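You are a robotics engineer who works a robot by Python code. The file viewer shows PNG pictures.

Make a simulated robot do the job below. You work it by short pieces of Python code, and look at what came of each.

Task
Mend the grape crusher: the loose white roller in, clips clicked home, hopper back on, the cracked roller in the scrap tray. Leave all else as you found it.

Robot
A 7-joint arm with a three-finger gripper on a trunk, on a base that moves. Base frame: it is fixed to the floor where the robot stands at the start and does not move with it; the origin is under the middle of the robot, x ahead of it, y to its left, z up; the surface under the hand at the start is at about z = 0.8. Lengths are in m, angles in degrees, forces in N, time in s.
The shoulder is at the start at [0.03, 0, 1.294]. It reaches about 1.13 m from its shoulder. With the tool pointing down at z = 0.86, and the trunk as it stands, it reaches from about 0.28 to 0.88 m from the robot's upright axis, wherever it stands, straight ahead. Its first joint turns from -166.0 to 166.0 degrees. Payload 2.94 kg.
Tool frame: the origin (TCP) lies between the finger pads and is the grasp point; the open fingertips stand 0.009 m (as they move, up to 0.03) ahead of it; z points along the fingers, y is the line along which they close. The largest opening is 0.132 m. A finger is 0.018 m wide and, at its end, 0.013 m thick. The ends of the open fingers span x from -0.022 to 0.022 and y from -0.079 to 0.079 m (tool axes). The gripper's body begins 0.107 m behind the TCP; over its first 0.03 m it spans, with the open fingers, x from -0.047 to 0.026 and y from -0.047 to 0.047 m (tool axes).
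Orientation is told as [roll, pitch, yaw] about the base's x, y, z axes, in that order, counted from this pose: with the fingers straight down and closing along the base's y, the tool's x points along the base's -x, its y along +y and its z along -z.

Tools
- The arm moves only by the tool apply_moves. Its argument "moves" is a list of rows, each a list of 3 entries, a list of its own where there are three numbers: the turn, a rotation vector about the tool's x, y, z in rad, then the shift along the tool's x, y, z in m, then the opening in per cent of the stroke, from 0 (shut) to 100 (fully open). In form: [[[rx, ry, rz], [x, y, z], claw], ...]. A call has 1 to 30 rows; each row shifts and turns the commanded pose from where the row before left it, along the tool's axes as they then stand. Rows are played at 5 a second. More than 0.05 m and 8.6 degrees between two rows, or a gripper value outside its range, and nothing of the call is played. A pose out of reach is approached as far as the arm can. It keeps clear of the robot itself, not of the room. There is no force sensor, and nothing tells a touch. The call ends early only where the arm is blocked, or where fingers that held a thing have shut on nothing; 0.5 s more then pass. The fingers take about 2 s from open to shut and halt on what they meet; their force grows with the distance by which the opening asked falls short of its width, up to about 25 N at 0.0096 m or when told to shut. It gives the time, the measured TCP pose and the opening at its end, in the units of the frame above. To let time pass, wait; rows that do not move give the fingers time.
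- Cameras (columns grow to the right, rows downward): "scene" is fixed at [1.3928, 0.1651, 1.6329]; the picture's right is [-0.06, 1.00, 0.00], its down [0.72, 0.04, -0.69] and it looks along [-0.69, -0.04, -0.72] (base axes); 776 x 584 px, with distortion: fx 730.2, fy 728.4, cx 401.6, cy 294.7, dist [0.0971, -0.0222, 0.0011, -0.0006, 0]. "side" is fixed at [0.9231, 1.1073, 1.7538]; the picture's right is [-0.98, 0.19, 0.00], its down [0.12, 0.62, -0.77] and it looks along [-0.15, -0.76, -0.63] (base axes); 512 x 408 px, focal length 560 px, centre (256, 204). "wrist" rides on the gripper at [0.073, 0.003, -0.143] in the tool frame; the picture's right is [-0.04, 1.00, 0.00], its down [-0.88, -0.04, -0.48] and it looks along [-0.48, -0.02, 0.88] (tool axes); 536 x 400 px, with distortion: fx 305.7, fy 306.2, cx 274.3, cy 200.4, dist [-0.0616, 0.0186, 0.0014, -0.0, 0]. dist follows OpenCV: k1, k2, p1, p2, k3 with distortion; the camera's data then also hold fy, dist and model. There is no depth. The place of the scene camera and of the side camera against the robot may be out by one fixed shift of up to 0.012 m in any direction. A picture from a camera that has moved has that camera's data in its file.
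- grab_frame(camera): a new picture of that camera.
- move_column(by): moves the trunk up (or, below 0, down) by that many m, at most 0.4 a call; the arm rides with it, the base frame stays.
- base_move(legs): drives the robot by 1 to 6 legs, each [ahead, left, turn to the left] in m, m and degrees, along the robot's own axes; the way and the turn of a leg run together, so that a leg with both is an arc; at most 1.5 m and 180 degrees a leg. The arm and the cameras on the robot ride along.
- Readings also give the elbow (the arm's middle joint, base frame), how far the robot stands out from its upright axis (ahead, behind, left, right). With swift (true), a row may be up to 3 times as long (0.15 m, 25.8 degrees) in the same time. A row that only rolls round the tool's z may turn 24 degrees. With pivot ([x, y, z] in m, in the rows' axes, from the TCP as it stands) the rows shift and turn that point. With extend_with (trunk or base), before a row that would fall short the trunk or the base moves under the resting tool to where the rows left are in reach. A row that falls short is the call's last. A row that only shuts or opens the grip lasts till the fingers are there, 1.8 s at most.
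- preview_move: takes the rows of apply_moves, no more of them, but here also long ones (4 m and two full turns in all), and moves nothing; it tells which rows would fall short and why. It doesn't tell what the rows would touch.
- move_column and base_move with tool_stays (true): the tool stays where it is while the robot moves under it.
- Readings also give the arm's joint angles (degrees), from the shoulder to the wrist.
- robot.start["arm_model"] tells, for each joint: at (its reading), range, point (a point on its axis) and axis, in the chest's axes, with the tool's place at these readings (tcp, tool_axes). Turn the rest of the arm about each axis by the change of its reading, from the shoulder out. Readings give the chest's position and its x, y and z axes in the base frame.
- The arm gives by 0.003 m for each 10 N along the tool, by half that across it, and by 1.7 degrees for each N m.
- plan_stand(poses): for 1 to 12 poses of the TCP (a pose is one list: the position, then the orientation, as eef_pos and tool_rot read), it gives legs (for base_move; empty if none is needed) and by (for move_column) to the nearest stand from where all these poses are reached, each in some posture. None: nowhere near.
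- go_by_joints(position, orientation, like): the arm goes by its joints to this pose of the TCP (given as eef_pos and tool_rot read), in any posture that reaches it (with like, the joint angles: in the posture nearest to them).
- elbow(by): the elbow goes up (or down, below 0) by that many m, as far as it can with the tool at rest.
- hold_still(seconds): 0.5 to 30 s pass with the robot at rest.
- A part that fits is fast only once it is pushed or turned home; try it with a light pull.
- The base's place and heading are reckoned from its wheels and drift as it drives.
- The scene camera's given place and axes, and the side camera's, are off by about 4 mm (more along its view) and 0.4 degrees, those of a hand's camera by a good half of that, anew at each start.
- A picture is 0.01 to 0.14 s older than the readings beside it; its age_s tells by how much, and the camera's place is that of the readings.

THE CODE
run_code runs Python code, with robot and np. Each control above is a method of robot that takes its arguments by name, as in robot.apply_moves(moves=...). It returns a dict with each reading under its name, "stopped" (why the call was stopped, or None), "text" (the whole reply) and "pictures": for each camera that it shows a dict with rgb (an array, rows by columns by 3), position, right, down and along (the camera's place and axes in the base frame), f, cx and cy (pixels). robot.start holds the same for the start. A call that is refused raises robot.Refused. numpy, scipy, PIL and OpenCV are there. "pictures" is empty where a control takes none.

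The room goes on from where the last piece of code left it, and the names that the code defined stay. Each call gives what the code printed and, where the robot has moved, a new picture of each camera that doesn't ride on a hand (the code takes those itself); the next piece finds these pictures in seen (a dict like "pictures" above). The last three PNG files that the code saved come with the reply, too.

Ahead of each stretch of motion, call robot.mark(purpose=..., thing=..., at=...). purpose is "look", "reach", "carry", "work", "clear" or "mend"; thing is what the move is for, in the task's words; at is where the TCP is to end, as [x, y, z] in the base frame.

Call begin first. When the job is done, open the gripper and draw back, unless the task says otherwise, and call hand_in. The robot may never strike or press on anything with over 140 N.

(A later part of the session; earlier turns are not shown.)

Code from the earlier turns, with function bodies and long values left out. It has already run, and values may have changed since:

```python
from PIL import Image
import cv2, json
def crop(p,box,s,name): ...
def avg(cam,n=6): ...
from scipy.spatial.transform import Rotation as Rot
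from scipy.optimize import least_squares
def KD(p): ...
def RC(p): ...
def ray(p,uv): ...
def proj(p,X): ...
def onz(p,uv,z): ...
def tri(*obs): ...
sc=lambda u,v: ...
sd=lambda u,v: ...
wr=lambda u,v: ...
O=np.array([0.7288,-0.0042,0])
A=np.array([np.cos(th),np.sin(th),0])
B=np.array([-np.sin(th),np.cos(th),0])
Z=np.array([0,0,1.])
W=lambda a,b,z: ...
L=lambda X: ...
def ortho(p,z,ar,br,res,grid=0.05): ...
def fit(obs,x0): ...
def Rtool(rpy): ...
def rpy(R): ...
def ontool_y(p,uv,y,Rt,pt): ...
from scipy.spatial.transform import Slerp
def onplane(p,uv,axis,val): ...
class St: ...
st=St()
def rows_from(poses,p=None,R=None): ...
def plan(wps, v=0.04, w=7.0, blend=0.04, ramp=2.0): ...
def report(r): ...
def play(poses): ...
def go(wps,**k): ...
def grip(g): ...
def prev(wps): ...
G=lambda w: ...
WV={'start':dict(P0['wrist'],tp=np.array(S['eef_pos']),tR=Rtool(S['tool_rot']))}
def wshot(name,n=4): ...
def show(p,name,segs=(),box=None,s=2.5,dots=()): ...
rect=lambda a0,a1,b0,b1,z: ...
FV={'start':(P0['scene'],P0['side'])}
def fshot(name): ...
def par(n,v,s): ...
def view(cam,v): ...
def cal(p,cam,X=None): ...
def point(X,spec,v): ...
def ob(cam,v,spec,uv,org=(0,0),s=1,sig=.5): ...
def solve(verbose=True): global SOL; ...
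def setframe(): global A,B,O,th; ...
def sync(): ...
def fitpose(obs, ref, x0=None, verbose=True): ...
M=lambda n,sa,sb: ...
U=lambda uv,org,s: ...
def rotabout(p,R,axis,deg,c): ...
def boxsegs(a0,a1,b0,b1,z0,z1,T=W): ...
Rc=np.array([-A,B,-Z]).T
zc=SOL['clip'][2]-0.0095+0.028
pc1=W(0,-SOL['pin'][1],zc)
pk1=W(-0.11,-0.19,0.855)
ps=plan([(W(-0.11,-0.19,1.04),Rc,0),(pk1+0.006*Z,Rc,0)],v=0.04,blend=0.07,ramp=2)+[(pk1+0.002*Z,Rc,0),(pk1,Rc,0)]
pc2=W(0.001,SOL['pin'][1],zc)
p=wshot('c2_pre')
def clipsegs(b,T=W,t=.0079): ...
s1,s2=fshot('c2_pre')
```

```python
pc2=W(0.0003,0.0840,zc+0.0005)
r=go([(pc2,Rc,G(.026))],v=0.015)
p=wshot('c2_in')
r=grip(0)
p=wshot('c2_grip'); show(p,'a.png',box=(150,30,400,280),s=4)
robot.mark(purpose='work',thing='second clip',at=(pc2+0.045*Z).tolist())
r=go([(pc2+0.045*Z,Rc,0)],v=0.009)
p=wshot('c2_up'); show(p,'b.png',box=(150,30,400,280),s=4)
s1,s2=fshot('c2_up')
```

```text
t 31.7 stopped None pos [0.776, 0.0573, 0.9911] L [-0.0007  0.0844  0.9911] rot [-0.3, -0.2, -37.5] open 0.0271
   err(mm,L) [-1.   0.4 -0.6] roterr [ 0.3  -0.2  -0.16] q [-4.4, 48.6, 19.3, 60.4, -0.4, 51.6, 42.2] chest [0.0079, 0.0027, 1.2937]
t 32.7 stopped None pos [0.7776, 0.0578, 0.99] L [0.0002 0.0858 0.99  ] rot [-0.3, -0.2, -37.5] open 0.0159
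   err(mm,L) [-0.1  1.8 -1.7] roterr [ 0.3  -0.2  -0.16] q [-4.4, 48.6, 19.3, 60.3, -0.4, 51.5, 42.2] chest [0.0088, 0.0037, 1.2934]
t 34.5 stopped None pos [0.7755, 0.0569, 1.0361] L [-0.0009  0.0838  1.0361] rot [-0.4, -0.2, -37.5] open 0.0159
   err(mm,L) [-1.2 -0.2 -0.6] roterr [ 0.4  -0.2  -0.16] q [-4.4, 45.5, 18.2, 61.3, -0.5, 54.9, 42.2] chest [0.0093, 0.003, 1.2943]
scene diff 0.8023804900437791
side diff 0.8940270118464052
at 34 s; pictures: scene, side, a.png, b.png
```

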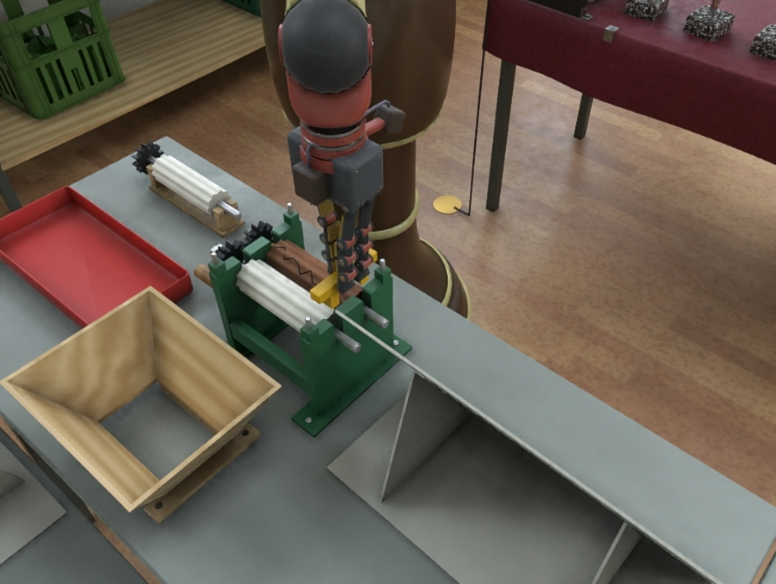

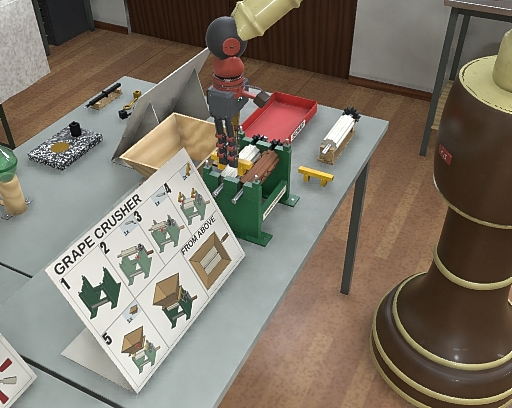

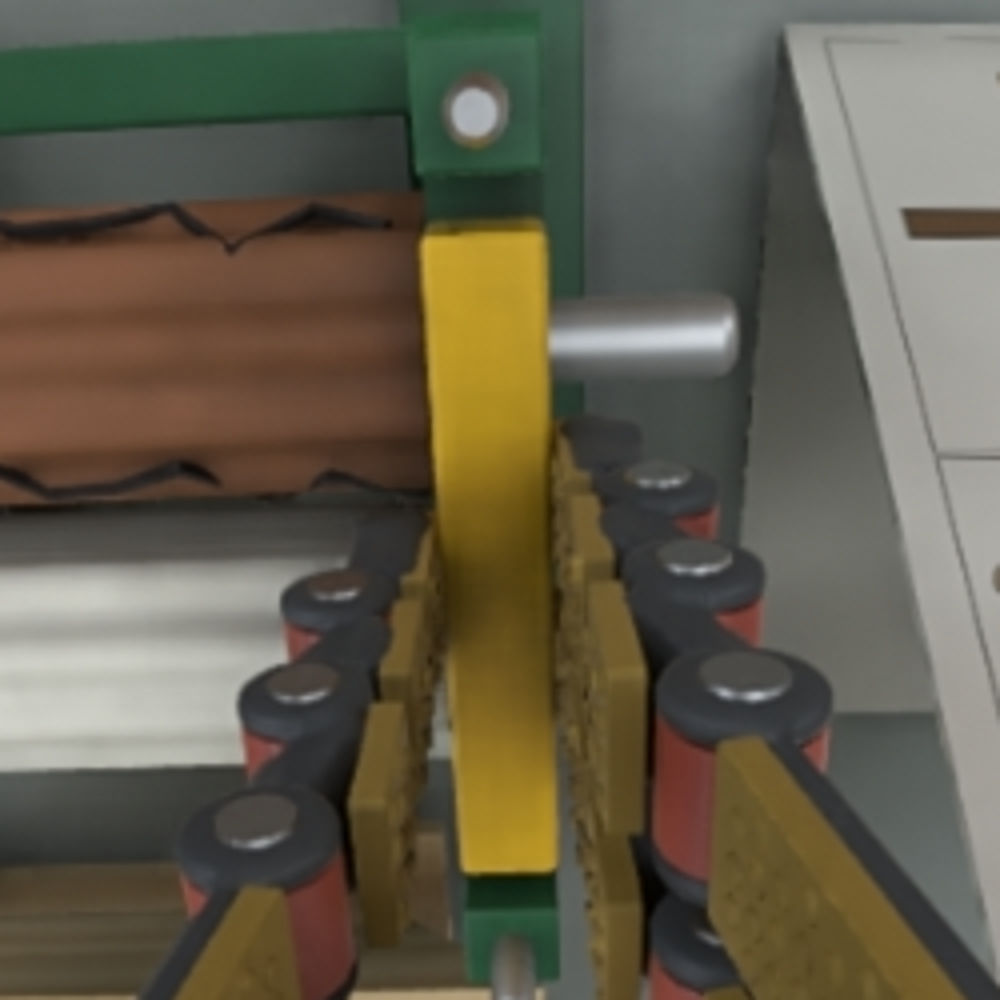

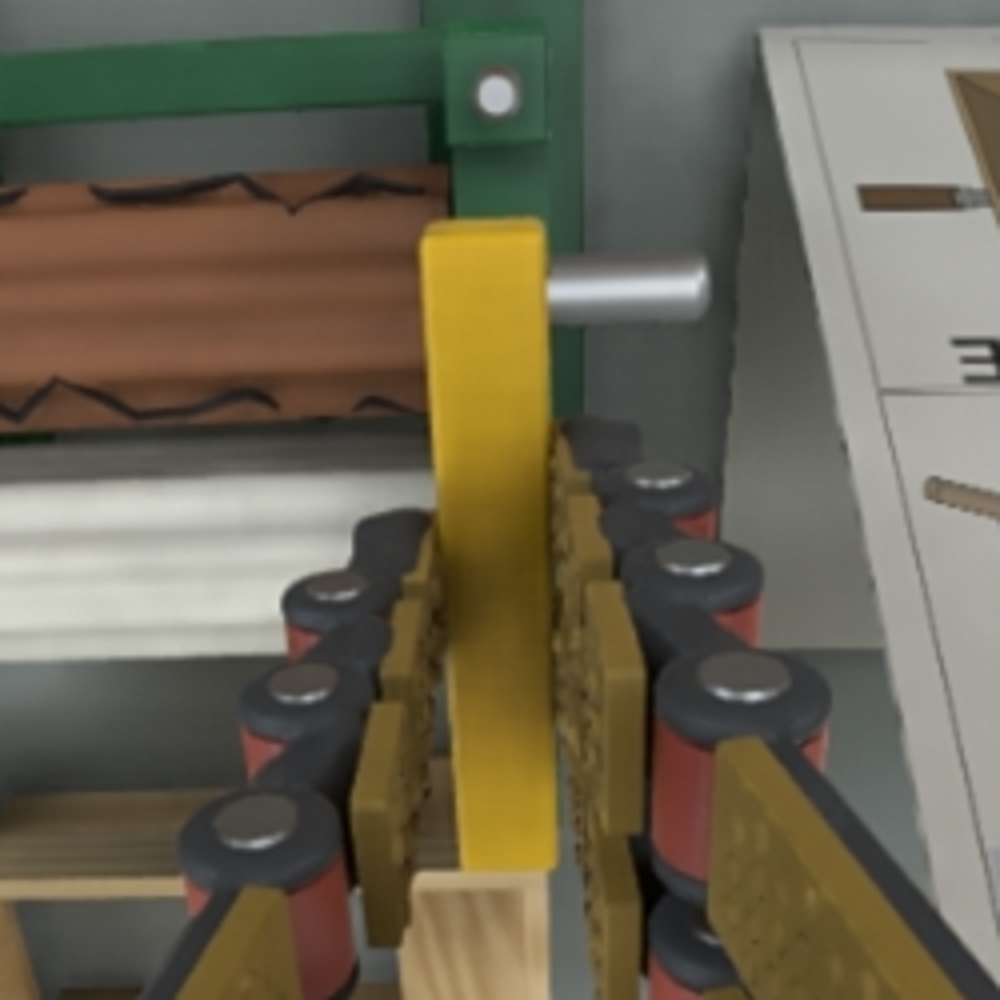

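```python
pk2=W(-0.135,0.19,0.855)
robot.mark(purpose='carry',thing='second clip',at=pk2.tolist())
r=play(plan([(W(-0.135,0.19,1.045),Rc,0),(pk2+0.006*Z,Rc,0)],v=0.04,blend=0.06,ramp=2)+[(pk2+0.002*Z,Rc,0),(pk2,Rc,0)])
p=wshot('c2_down'); show(p,'a.png',s=2)
s1,s2=fshot('c2_down'); show(s1,'b.png',box=(280,250,410,370),s=9)
show(WV['c1_down'],'c.png',box=(0,125,170,265),s=7)
def Rroll(phi,sx=1):
    z=np.sin(np.radians(phi))*A-np.cos(np.radians(phi))*Z; x=sx*B; return np.array([x,np.cross(z,x),z]).T
for sx in (1,-1):
    Rr=Rroll(52,sx); c=W(-.026,0,.929)
    print(sx,rpy(Rr))
    prev([(pk2+0.1*Z,Rc,30),(c-0.09*Rr[:,2],Rr,50),(c-0.017*Rr[:,2],Rr,50),(c-0.017*Rr[:,2]+.1*Z,Rr,50),(W(.11,-.39,1.05),Rroll(0,sx),0),(W(.11,-.39,.85),Rroll(0,sx),0),(W(-.1,-.39,.86),Rroll(0,sx),0)])
```

```text
t 37.5 stopped None pos [0.7337, 0.2226, 0.8534] L [-0.1352  0.1894  0.8534] rot [-0.3, 0.0, -37.6] open 0.0159
   err(mm,L) [-0.2 -0.6 -1.6] roterr [ 0.3  -0.   -0.06] q [-17.5, 59.1, 22.3, 55.6, -0.2, 42.9, 55.2] chest [0.0088, 0.0046, 1.2933]
scene diff 0.8011462599444523
side diff 0.892892476000817
1 [  52.        0.     -127.6617]
would fall short: row 2, 3, 4, 5 (row 2: joint 3, 7 at its end (1 is at the shoulder); short by 0.06 m and 31.0 degrees; another posture of the arm reaches the last pose; with extend_with the robot looks for a place from which the rows are in reach)
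-1 [-52.       0.      52.3383]
every row is in reach
at 38 s; pictures: scene, side, a.png, b.png, c.png
```

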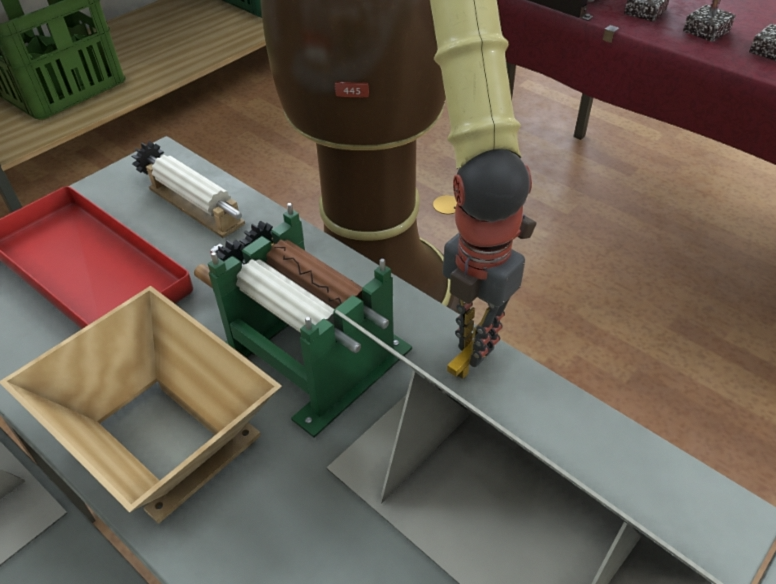

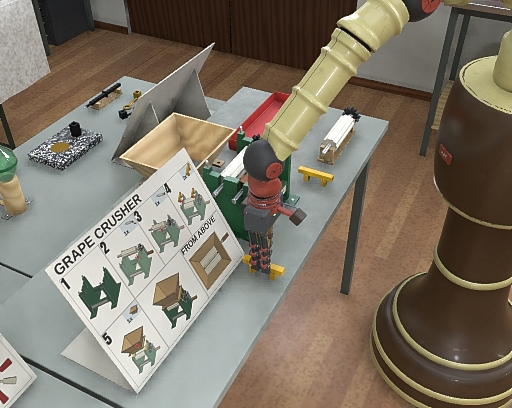

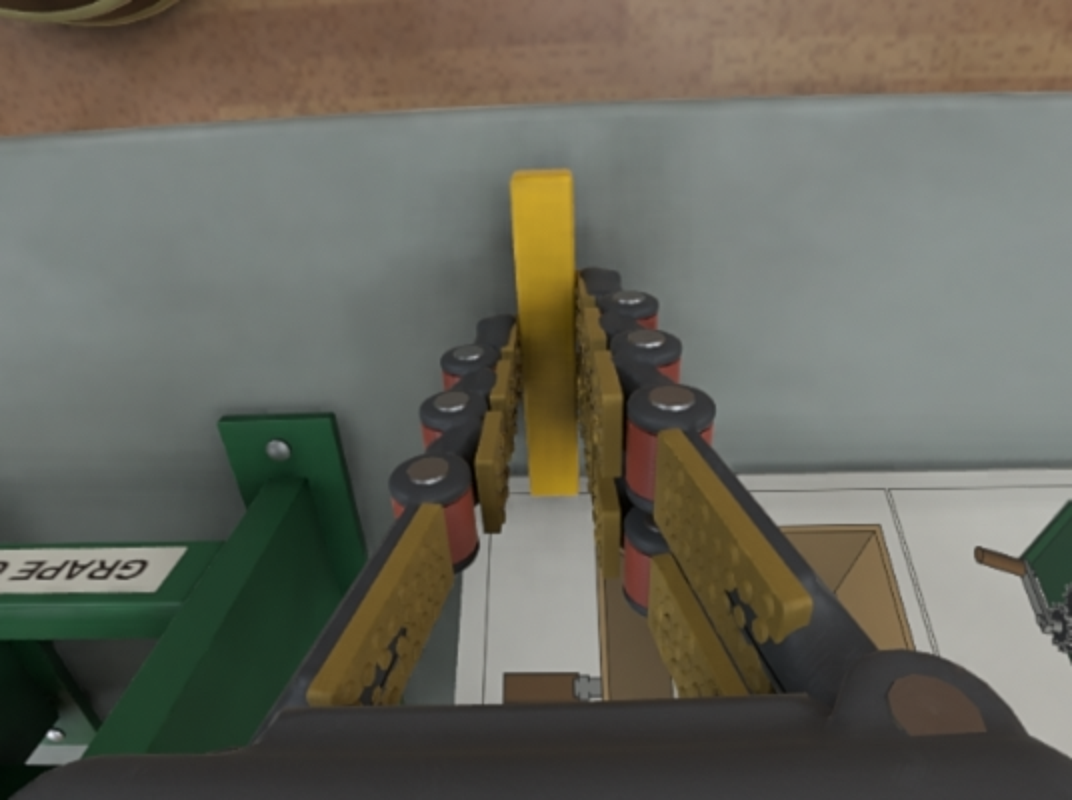

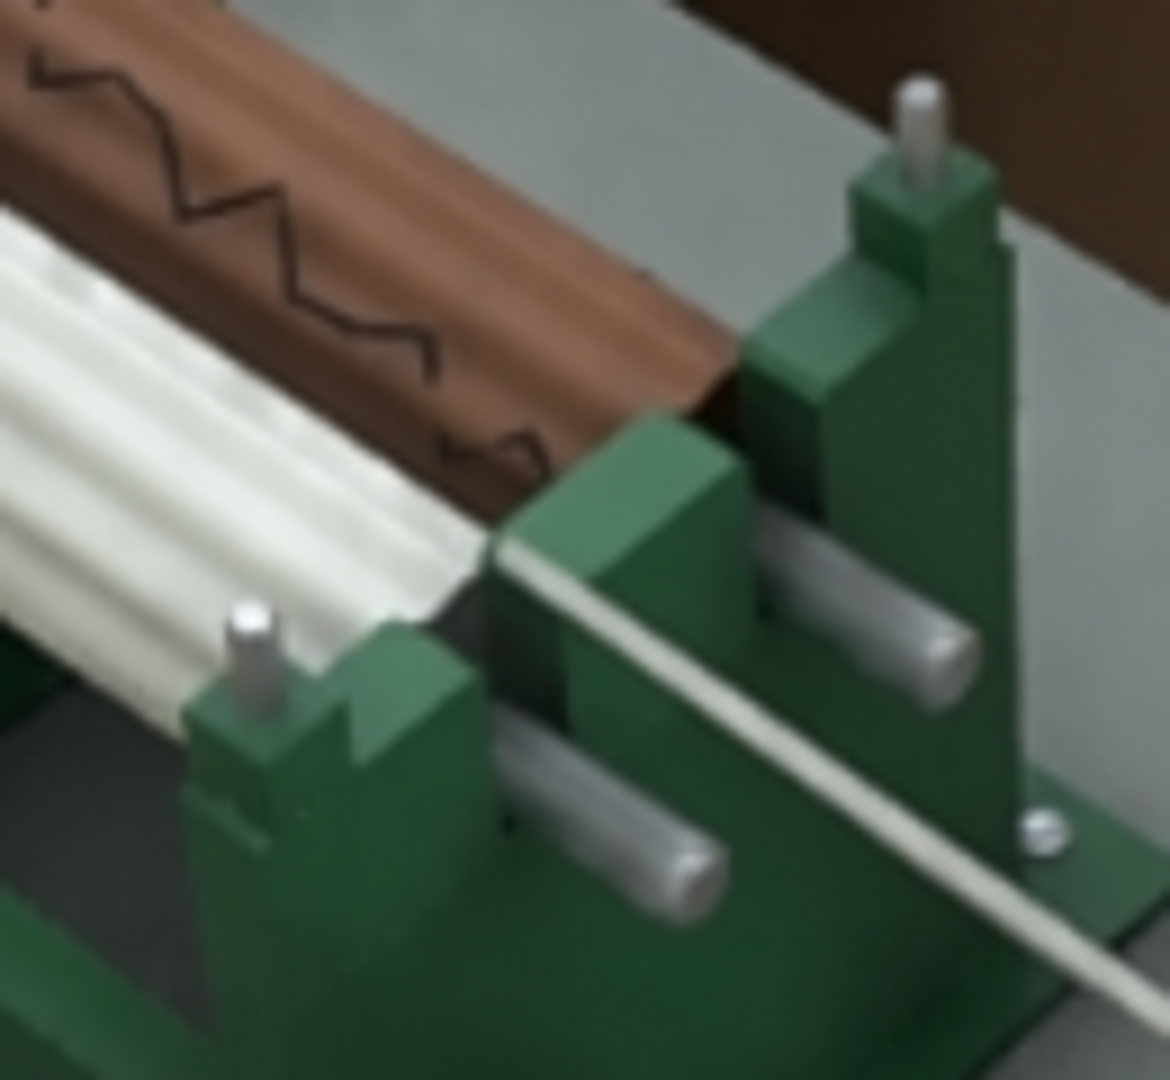

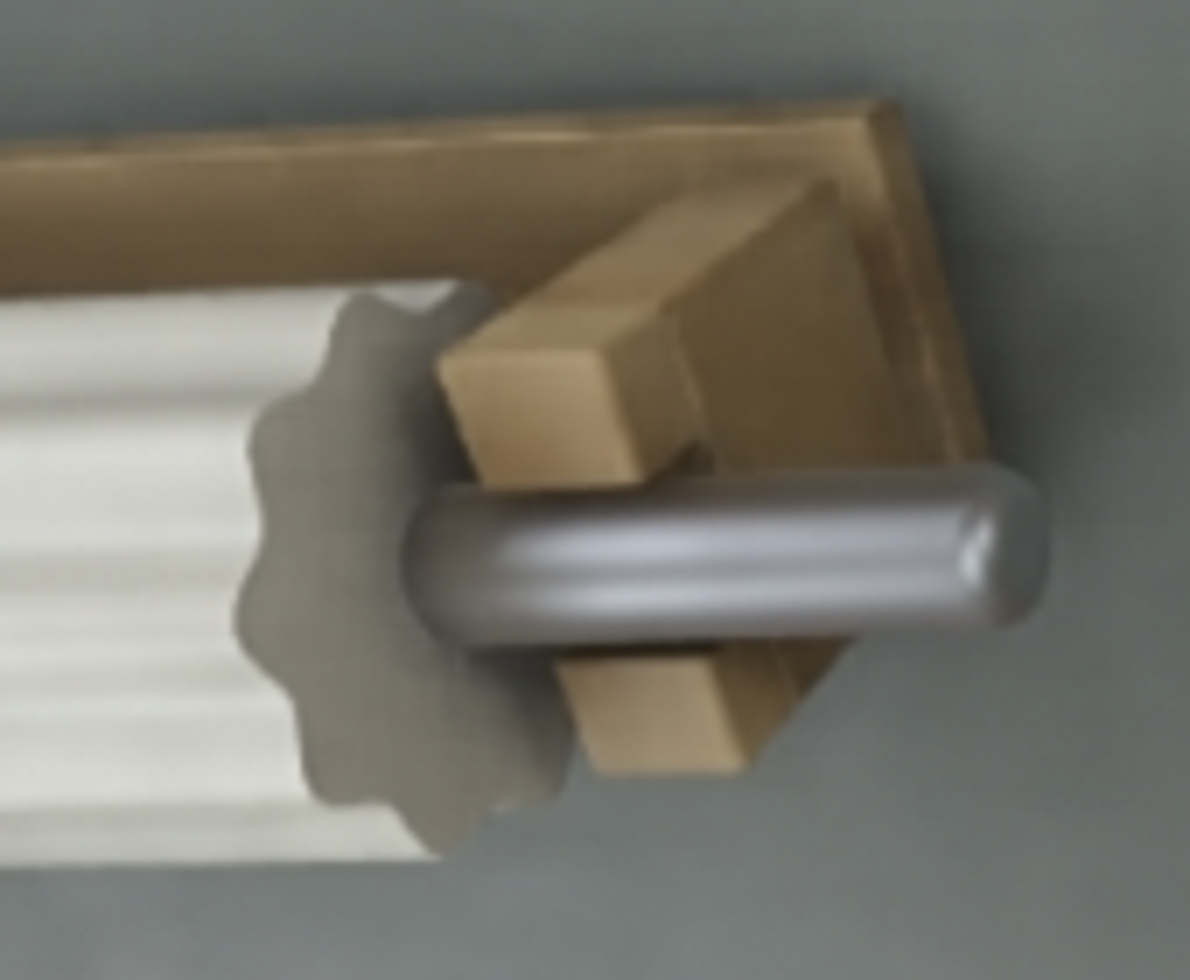

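```python
def rectb(c,b,a0,z0,ha,hz,res=0.0002,circ=()):
    aa=np.arange(a0-ha,a0+ha-1e-9,res)+res/2; zz=np.arange(z0+hz,z0-hz+1e-9,-res)-res/2
    AA,ZZ=np.meshgrid(aa,zz); X=O+AA[...,None]*A+b*B+ZZ[...,None]*Z
    uv=proj(c,X.reshape(-1,3)).reshape(*AA.shape,2).astype(np.float32)-0.5
    im=cv2.remap(c['rgb'],uv[...,0],uv[...,1],cv2.INTER_CUBIC)
    im=(255*(im/255.)**0.6).astype(np.uint8)
    for a,z,rad in circ: cv2.circle(im,(int((a-a0+ha)/res),int((z0+hz-z)/res)),int(rad/res),(255,0,255),1,cv2.LINE_AA)
    return im
cw=cal(WV['c1_down'],'wrist'); c1=cal(FV['c2_pre'][0],'scene'); c2=cal(FV['c2_pre'][1],'side')
e1=tri((cw,U((1008,548),(0,125),7)),(c1,U((484,230),(185,190),9))); print('shaft end',L(e1[0]),e1[1])
e2=tri((cw,U((452,566),(0,125),7)),(c1,U((312,128),(185,190),9))); print('shaft root',L(e2[0]),e2[1])
print('gear',L(SOL['gear0']))
l2=L(e2[0])
for uv in [(465,283),(355,293),(252,430),(235,612),(320,797),(440,857),(560,792)]:
    q=onplane(cw,U(uv,(0,125),7),1,l2[1])-l2; print('ridge r',np.hypot(q[0],q[2]).round(4),'ang',np.degrees(np.arctan2(q[2],q[0])).round(1))
for n,uv in dict(s1=(748,462),s2=(822,402),s3=(568,600),s4=(482,676),i1=(662,408),i2=(738,349)).items(): print(n,onplane(c1,U(uv,(280,250),9),2,.9600))
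cg=[(-.026,.9293,.031),(.026,.9293,.031),(-.026,.9293,.006)]
im=np.vstack([rectb(cal(WV['hop_pre'],'wrist'),-.1225,0,.9293,.07,.04,circ=cg),rectb(c1,-.1105,0,.9293,.07,.04,circ=cg),rectb(c2,-.1105,0,.9293,.07,.04,circ=cg)])
Image.fromarray(im).save('a.png')
cr_=[(-.026,.9293,.0245),(.026,.9293,.0245)]
im=np.vstack([rectb(cal(WV['c2_pre'],'wrist'),-.075,0,.9293,.07,.04,circ=cr_),rectb(cal(WV['c1_pre'],'wrist'),.075,0,.9293,.07,.04,circ=cr_),rectb(c1,-.075,0,.9293,.07,.04,circ=cr_)])
Image.fromarray(im).save('b.png')
show(WV['start'],'c.png',box=(250,20,440,190),s=6);
```

```text
shaft end [-0.1009 -0.2676  0.8443] [0.0002 0.0002]
shaft root [-0.1006 -0.3164  0.8428] [0.001 0.001]
gear [-0.1008 -0.5071  0.8449]
ridge r 0.0237 ang -149.4
ridge r 0.0245 ang 179.6
ridge r 0.0247 ang 142.5
ridge r 0.0249 ang 110.5
ridge r 0.0248 ang 71.7
ridge r 0.025 ang 37.9
ridge r 0.024 ang -0.1
s1 [-0.0168  0.0946  0.96  ]
s2 [-0.0319  0.0946  0.96  ]
s3 [0.018  0.0935 0.96  ]
s4 [0.0354 0.0943 0.96  ]
i1 [-0.0165  0.0784  0.96  ]
i2 [-0.0318  0.0787  0.96  ]
at 38 s; pictures: a.png, b.png, c.png
```

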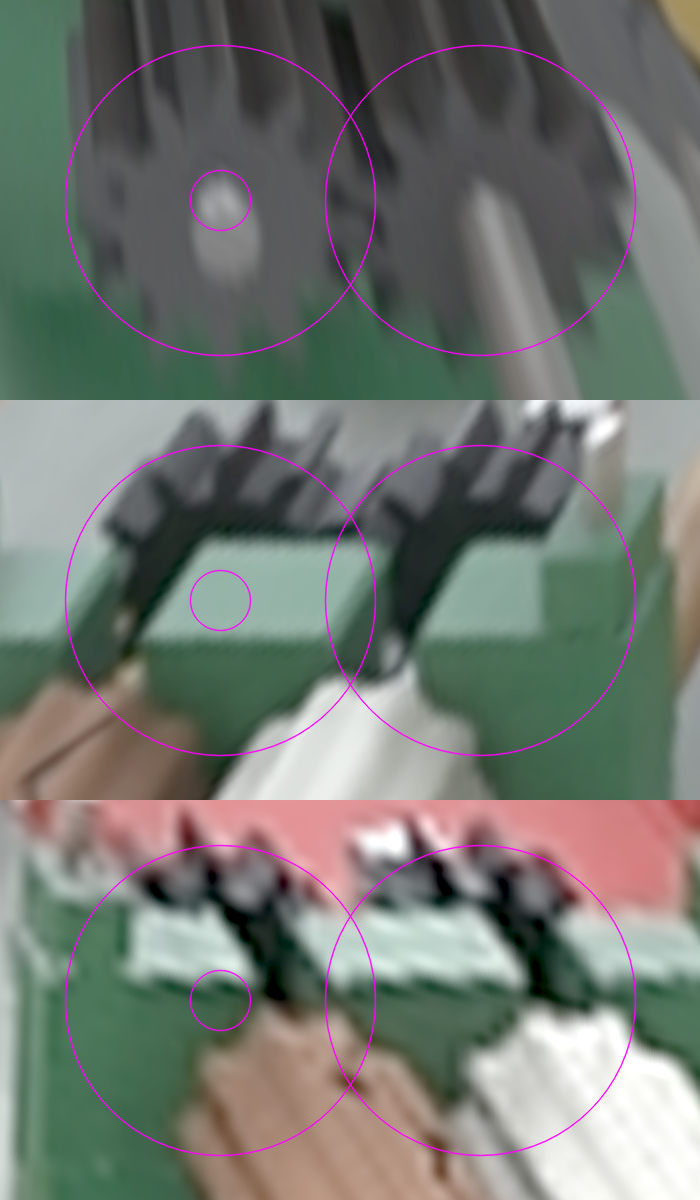

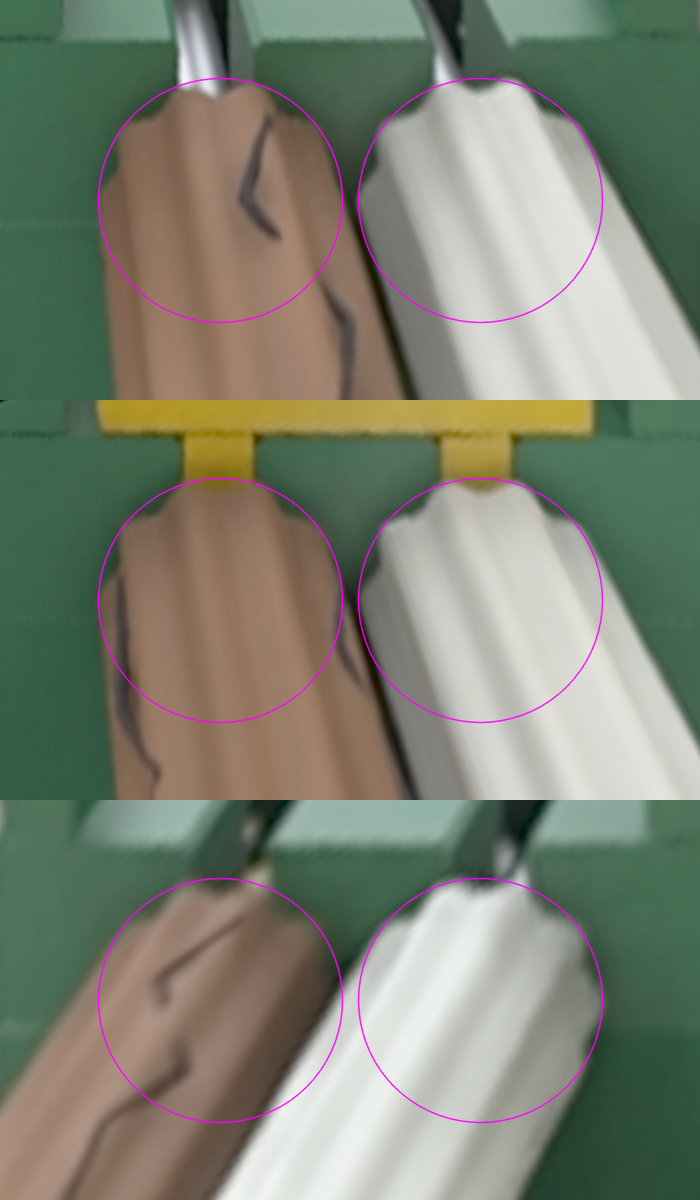

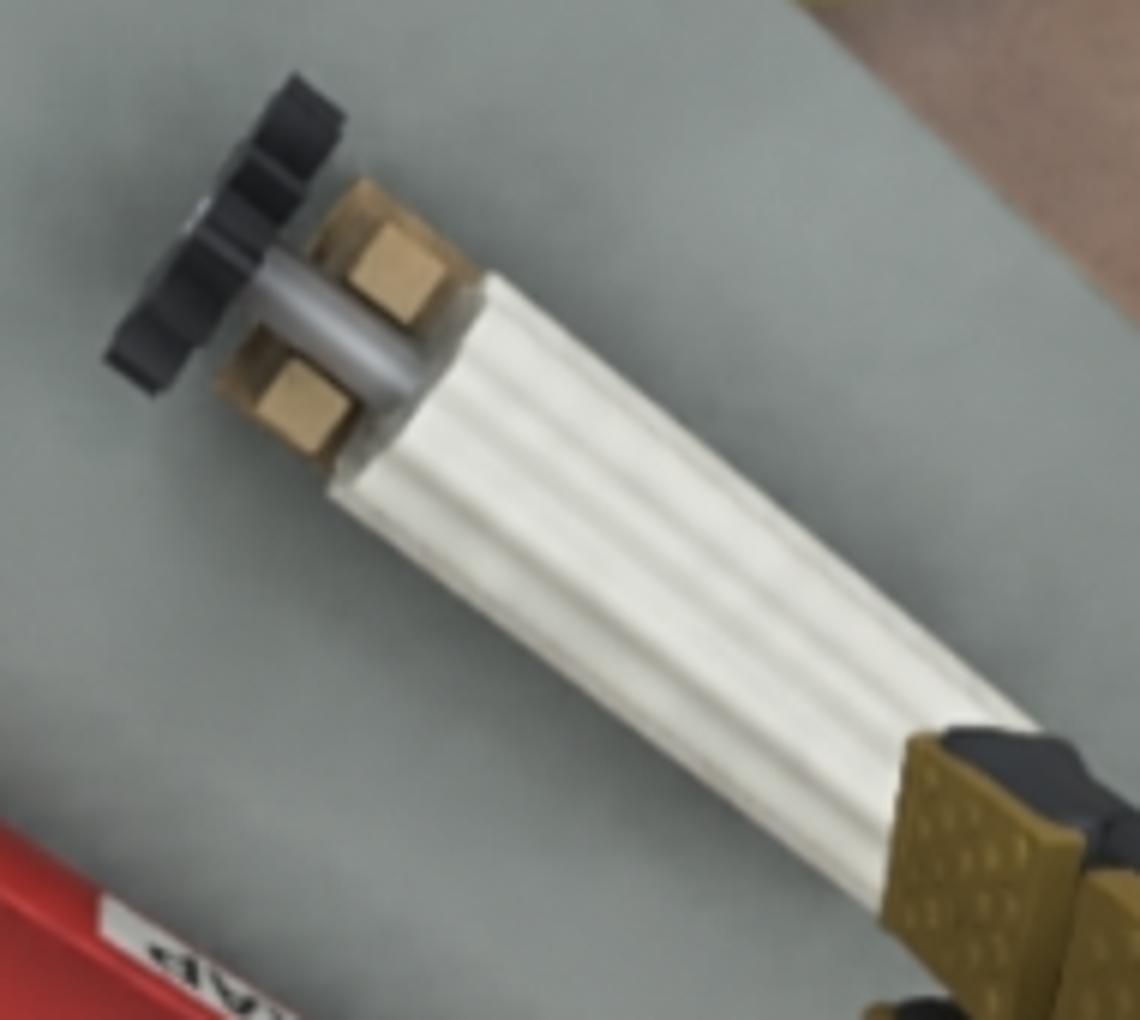

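```python
robot.mark(purpose='clear',thing='second clip',at=W(-0.14,0.19,0.92).tolist())
r=grip(G(.03))
p=wshot('c2_rel')
Rr=Rroll(54,-1); gb=-0.018; cc=W(-.026,gb,.9293); pr=cc-0.016*Rr[:,2]
mix=lambda Ra,Rb,t:Slerp([0,1],Rot.from_matrix([Ra,Rb]))(t).as_matrix()
robot.mark(purpose='reach',thing='cracked roller',at=pr.tolist())
ps=plan([(W(-0.137,0.19,0.915),Rc,G(.03)),(W(-0.165,0.05,1.01),mix(Rc,Rr,.75),G(.055)),(cc-0.125*Rr[:,2],Rr,G(.062)),(cc-0.075*Rr[:,2],Rr,G(.062))],v=0.04,w=8.2,blend=0.03)
print(len(ps)); pv=robot.preview_move(moves=rows_from(ps))['text']; print(pv)
if 'every row' in pv:
    r=play(ps)
    p=wshot('r_pre')
    def rollsegs(a,b,z,T=W):
        t=np.linspace(0,2*np.pi,25); ci=lambda rad,bb:[T(a+rad*np.cos(u),b+bb,z+rad*np.sin(u)) for u in t]
        return [ci(.024,-.074),ci(.024,.074),ci(.006,.123),ci(.006,.074),ci(.006,-.074),ci(.03,-.110),[T(a,b-.123,z),T(a,b+.123,z)]]
    show(cal(p,'wrist'),'a.png',rollsegs(-.026,0,.9293),dots=[W(*M('pin',i,j)) for i in(1,-1) for j in (1,-1)]); fshot('r_pre')
```

```text
t 38.3 stopped None pos [0.7339, 0.2222, 0.8531] L [-0.1348  0.1892  0.8531] rot [-0.4, 0.0, -37.6] open 0.0299
   err(mm,L) [ 0.2 -0.8 -1.9] roterr [ 0.4  -0.   -0.06] q [-17.5, 59.2, 22.2, 55.5, -0.2, 43.0, 55.2] chest [0.0086, 0.0045, 1.2933]
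18
every row is in reach
t 42.6 stopped None pos [0.6435, 0.0273, 0.975] L [-0.0873 -0.0203  0.975 ] rot [-54.2, 0.1, 52.5] open 0.0625
   err(mm,L) [-0.6 -2.3  1.6] roterr [ 0.2  -0.07 -0.18] q [-19.9, 22.6, 51.6, 90.1, -111.2, 47.1, 72.0] chest [0.0054, 0.0027, 1.2928]
scene diff 0.8030461504966342
side diff 0.8949971915849673
at 43 s; pictures: scene, side, a.png
```

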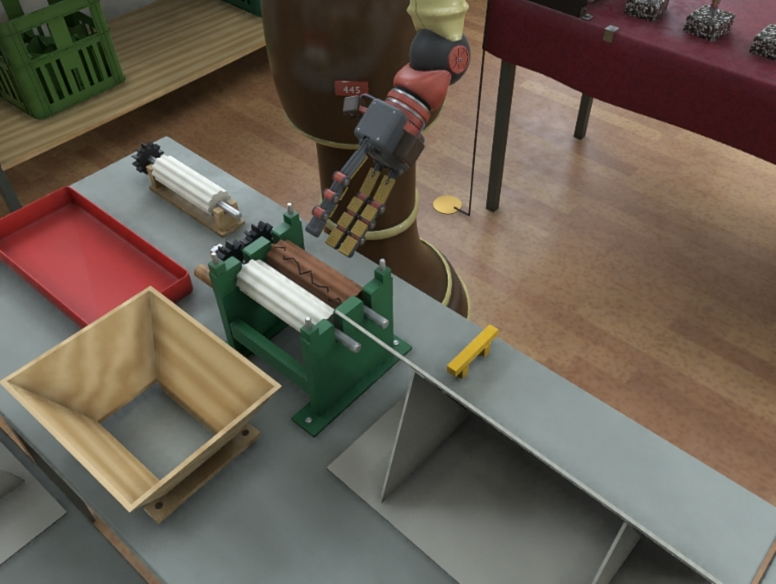

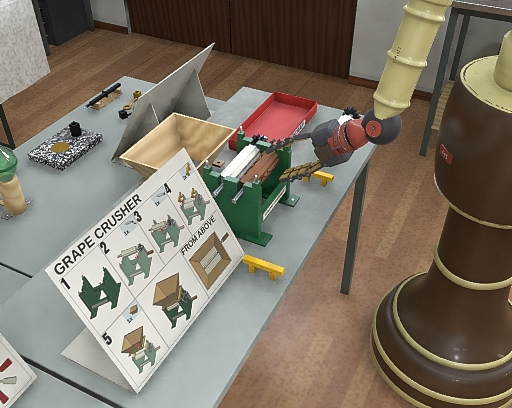

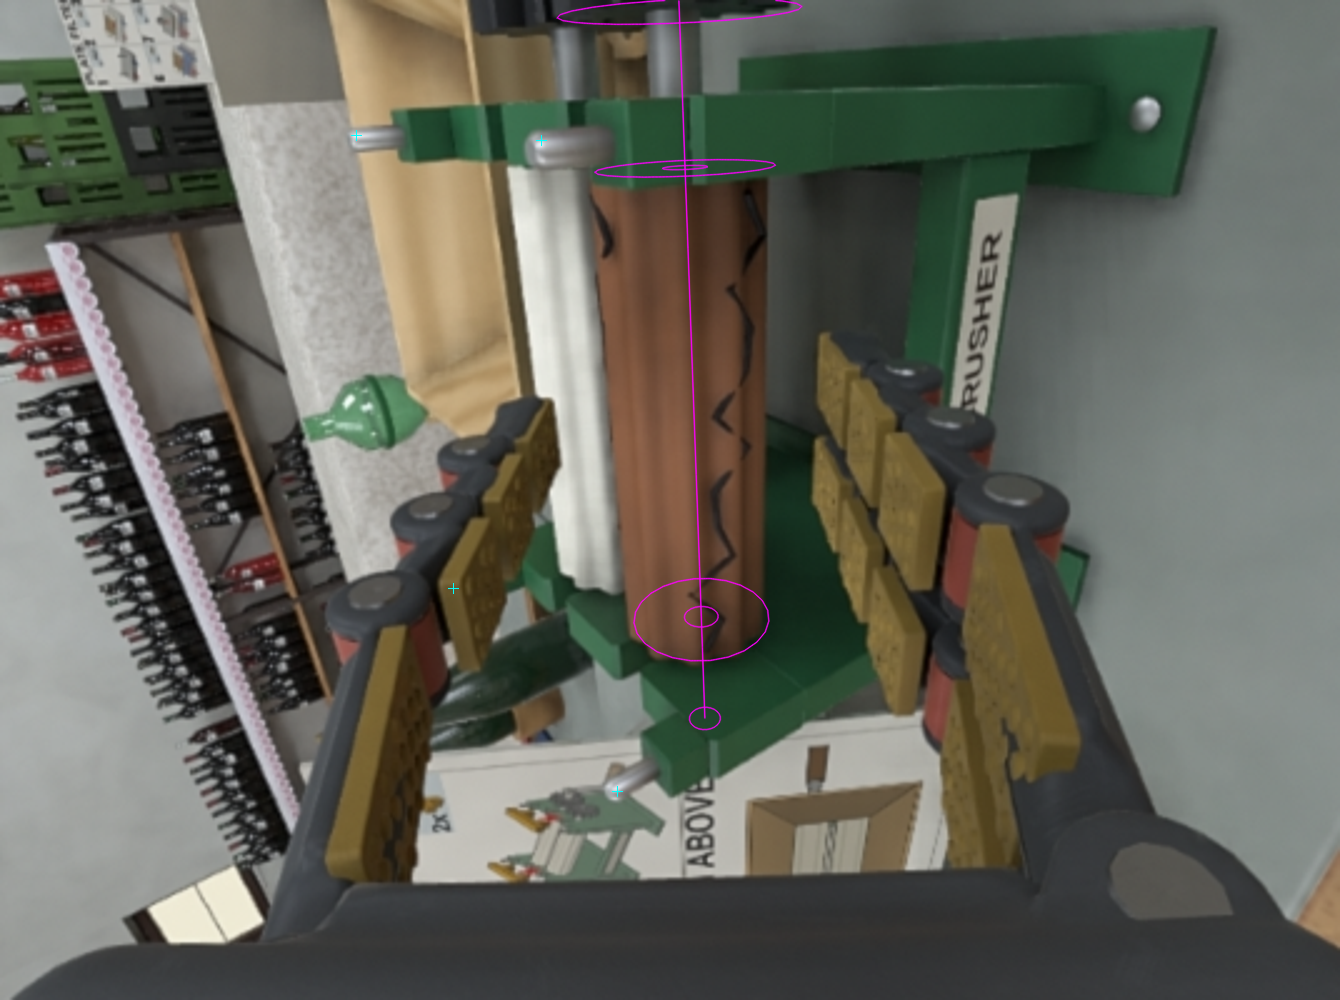

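```python
def localize(p,obs,sp=.0012,sr=.25,sig=.6,verbose=True):
    c=cal(p,'wrist'); Rw=RC(c); pos=c['position']; tp=p['tp']
    def mk(x):
        Q=Rot.from_rotvec(np.radians(x[3:]*sr)).as_matrix(); q=dict(c); q['position']=tp+x[:3]*sp+Q@(pos-tp)
        q['right'],q['down'],q['along']=(Q@Rw).T; q['tp']=tp+x[:3]*sp; q['tR']=Q@p['tR']; return q
    def f(x):
        q=mk(x); return np.concatenate([x]+[(proj(q,X)[0]-uv)/sig for X,uv in obs])
    r=least_squares(f,np.zeros(6)); q=mk(r.x)
    if verbose: print('loc L',L(q['tp']),'vs cmd mm',((L(q['tp'])-L(st.p))*1000).round(1),'rot vs cmd (A,B,Z)',(np.array([A,B,Z])@np.degrees(Rot.from_matrix(q['tR']@st.R.T).as_rotvec())).round(2),'res',(r.fun[6:]*sig).round(1))
    return q
LM=lambda n,sa,sb,uv,org=(0,0),s=2.5:(W(*M(n,sa,sb)),U(uv,org,s))
q=localize(WV['r_pre'],[LM('pin',-1,-1,(537,150)),LM('pin',1,-1,(354,139)),LM('pin',-1,1,(612,791)),LM('screw',-1,-1,(1144,113)),LM('footo',-1,-1,(1210,28)),LM('footi',-1,-1,(1173,195)),LM('footo',1,-1,(741,60))])
print('roller centre in tool',q['tR'].T@(cc-q['tp']))
```

```text
loc L [-0.089  -0.0219  0.9747] vs cmd mm [-2.3 -3.9  1.3] rot vs cmd (A,B,Z) [-0.17 -0.14  0.22] res [-0.1 -0.4  0.   0.3  0.2  0.2  0.7  0.2  0.  -0.2 -0.6  0.1 -0.1 -0.2]
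roller centre in tool [-0.0038 -0.0001  0.0776]
at 43 s; pictures: none, as the robot has not moved
```

```python
pr_cmd=st.p+0.061*Rr[:,2]+0.003*B
r=go([(pr_cmd,Rr,G(.058))],v=0.02)
p=wshot('r_in'); show(cal(p,'wrist'),'a.png',rollsegs(-.026,0,.9293),s=2)
r=grip(0)
p=wshot('r_grip'); show(cal(p,'wrist'),'b.png')
s1,s2=fshot('r_grip'); show(s2,'c.png',box=(195,110,345,230),s=8)
r_home=(st.p.copy(),st.R.copy(),np.array(r['eef_pos']))
```

```text
t 44.2 stopped None pos [0.686, -0.0013, 0.9368] L [-0.0362 -0.017   0.9368] rot [-54.4, 0.2, 52.4] open 0.0585
   err(mm,L) [ 1.1 -2.  -0.7] roterr [ 0.4   0.07 -0.2 ] q [-15.3, 31.0, 49.5, 83.7, -115.9, 46.2, 72.6] chest [0.0069, 0.0024, 1.2937]
t 45.5 stopped None pos [0.6856, -0.0006, 0.936] L [-0.0369 -0.0167  0.936 ] rot [-54.5, 0.2, 52.4] open 0.0481
   err(mm,L) [ 0.4 -1.7 -1.5] roterr [ 0.5   0.07 -0.2 ] q [-15.3, 30.9, 49.5, 83.7, -115.9, 46.3, 72.5] chest [0.0069, 0.0024, 1.2938]
scene diff 0.8026989773101728
side diff 0.8942615783292484
at 46 s; pictures: scene, side, a.png, b.png, c.png
```

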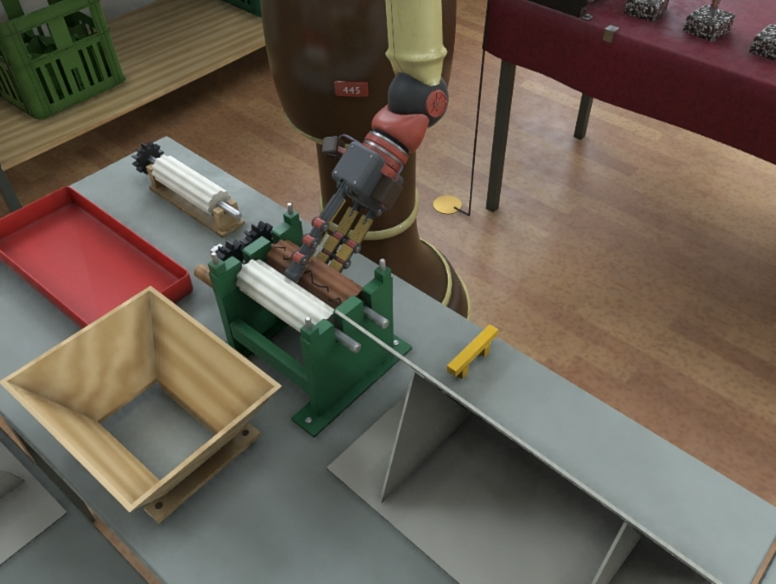

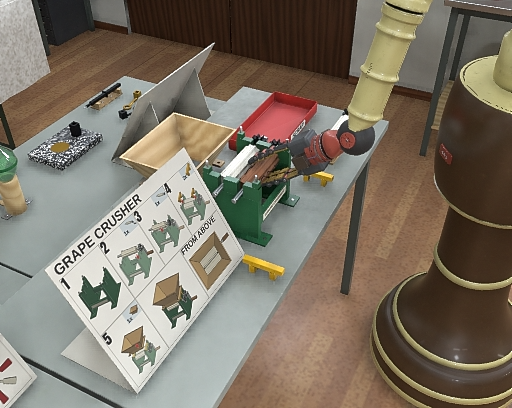

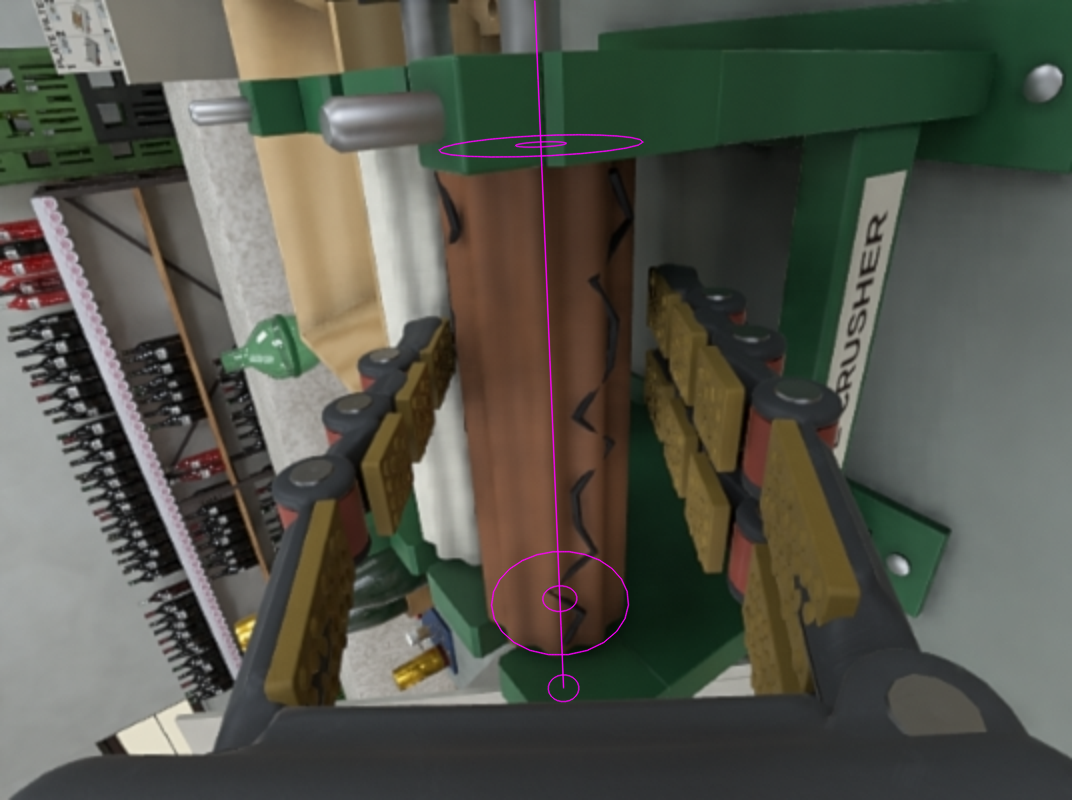

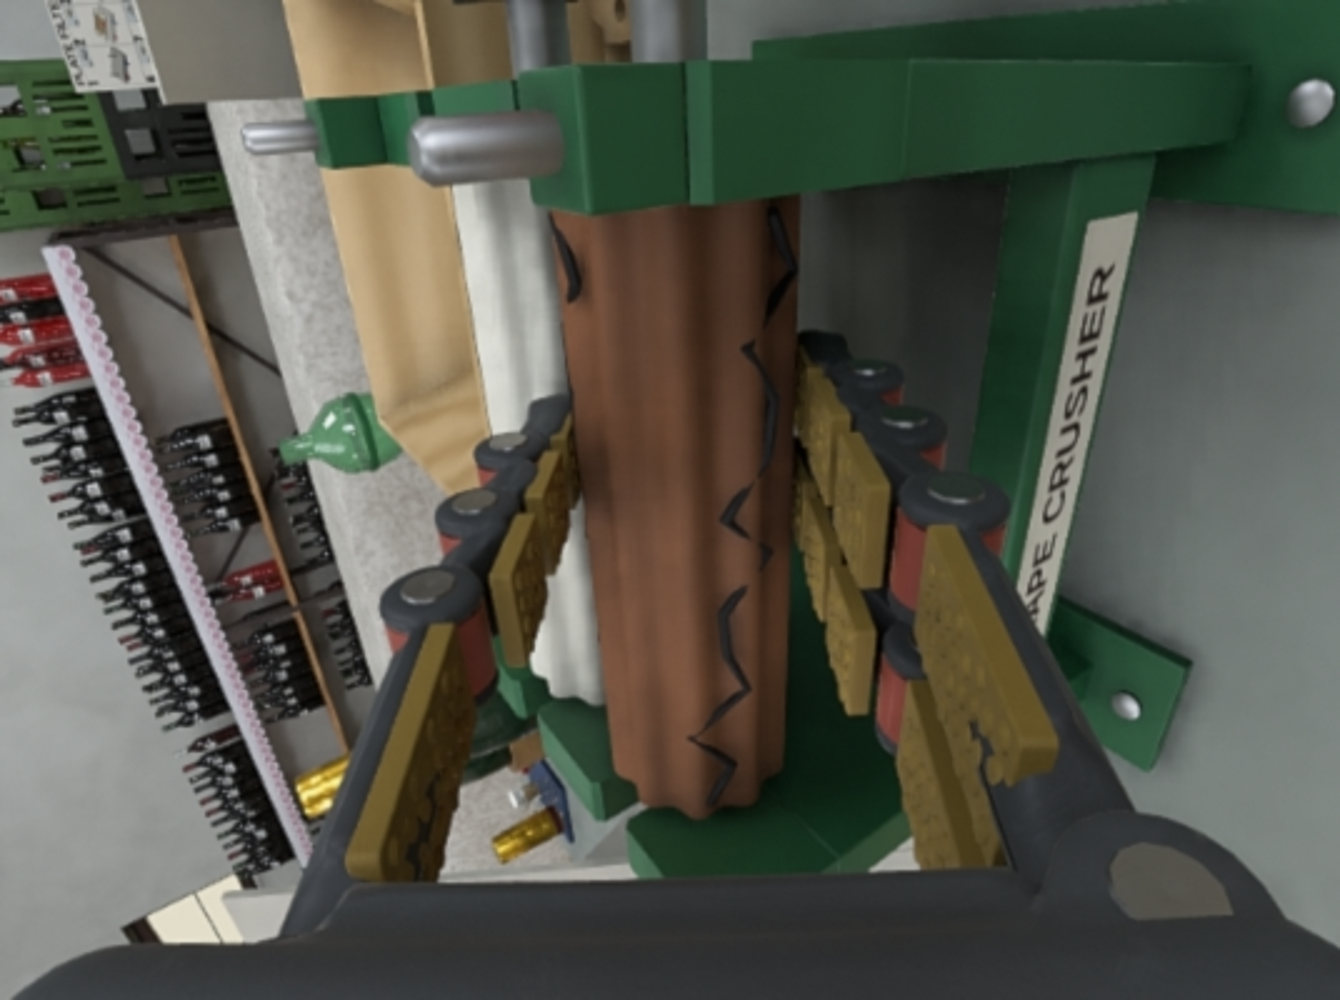

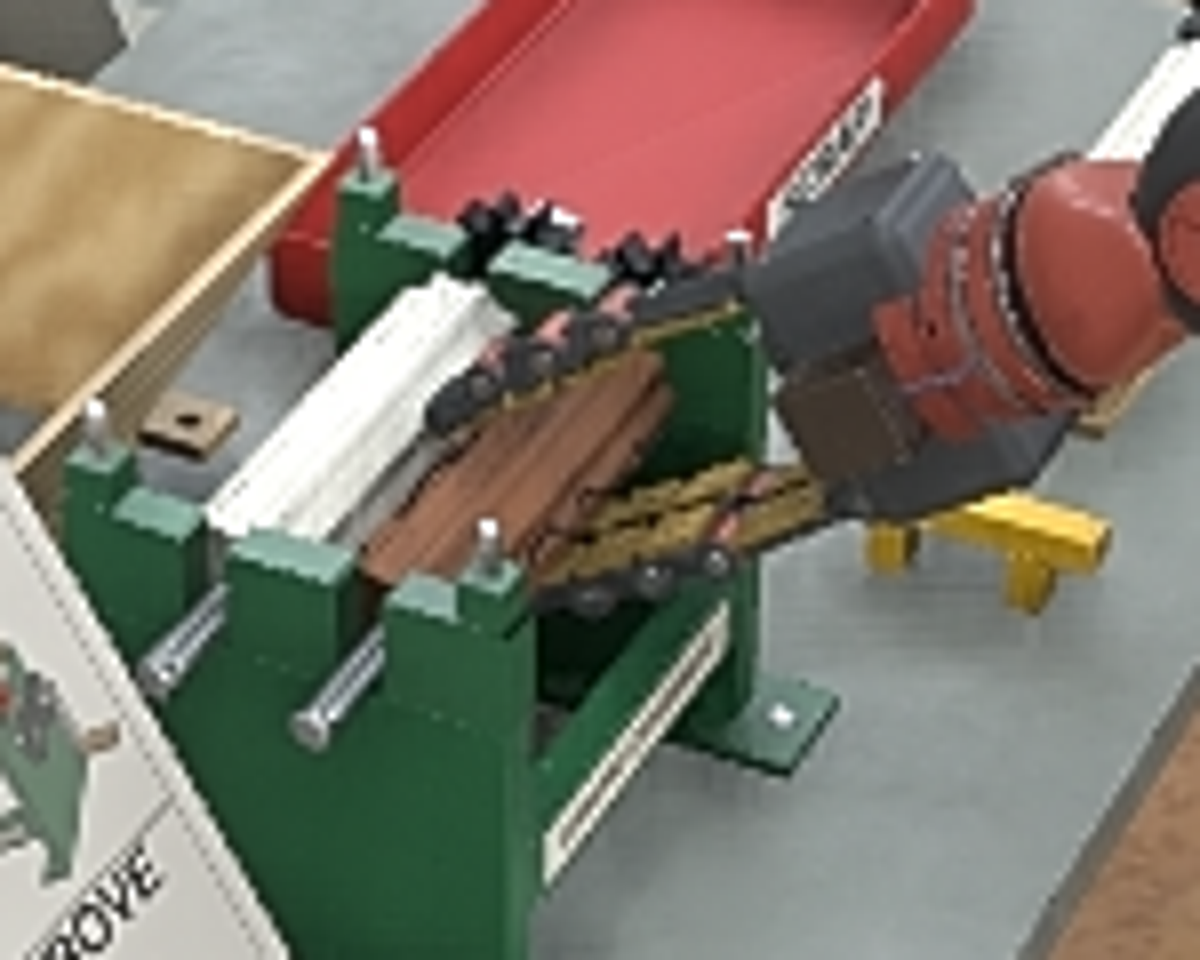

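```python
robot.mark(purpose='carry',thing='cracked roller',at=W(.11,-.41,.85).tolist())
dzs=[.003,.009,.016,.024,.033,.044,.060,.080,.097,.105]
r=play([(pr_cmd+d*Z,Rr,0) for d in dzs])
p=wshot('r_up'); show(cal(p,'wrist'),'a.png')
s1,s2=fshot('r_up'); show(cal(s2,'side'),'c.png',rollsegs(-.026,0,.9293+.105),box=(195,90,345,230),s=8); show(cal(s1,'scene'),'b.png',rollsegs(-.026,0,.9293+.105),box=(180,130,420,370),s=5)
c1=cal(FV['start'][0],'scene')
for uv in [(69,186),(190,272),(104,337),(0,252),(0,218)]: print(L(onz(c1,uv,.835)))
```

```text
t 47.9 stopped None pos [0.6845, 0.0003, 1.0411] L [-0.0383 -0.0167  1.0411] rot [-54.4, 0.4, 52.4] open 0.0481
   err(mm,L) [-1.  -1.7 -1.4] roterr [ 0.4   0.18 -0.36] q [-15.6, 19.3, 45.1, 92.4, -108.5, 43.4, 62.4] chest [0.007, 0.0022, 1.2937]
scene diff 0.8018391352445512
side diff 0.8936105366625817
[ 0.0297 -0.551   0.835 ]
[ 0.0287 -0.2308  0.835 ]
[ 0.187  -0.2165  0.835 ]
[ 0.1888 -0.4837  0.835 ]
[ 0.1472 -0.5582  0.835 ]
at 48 s; pictures: scene, side, a.png, c.png, b.png
```

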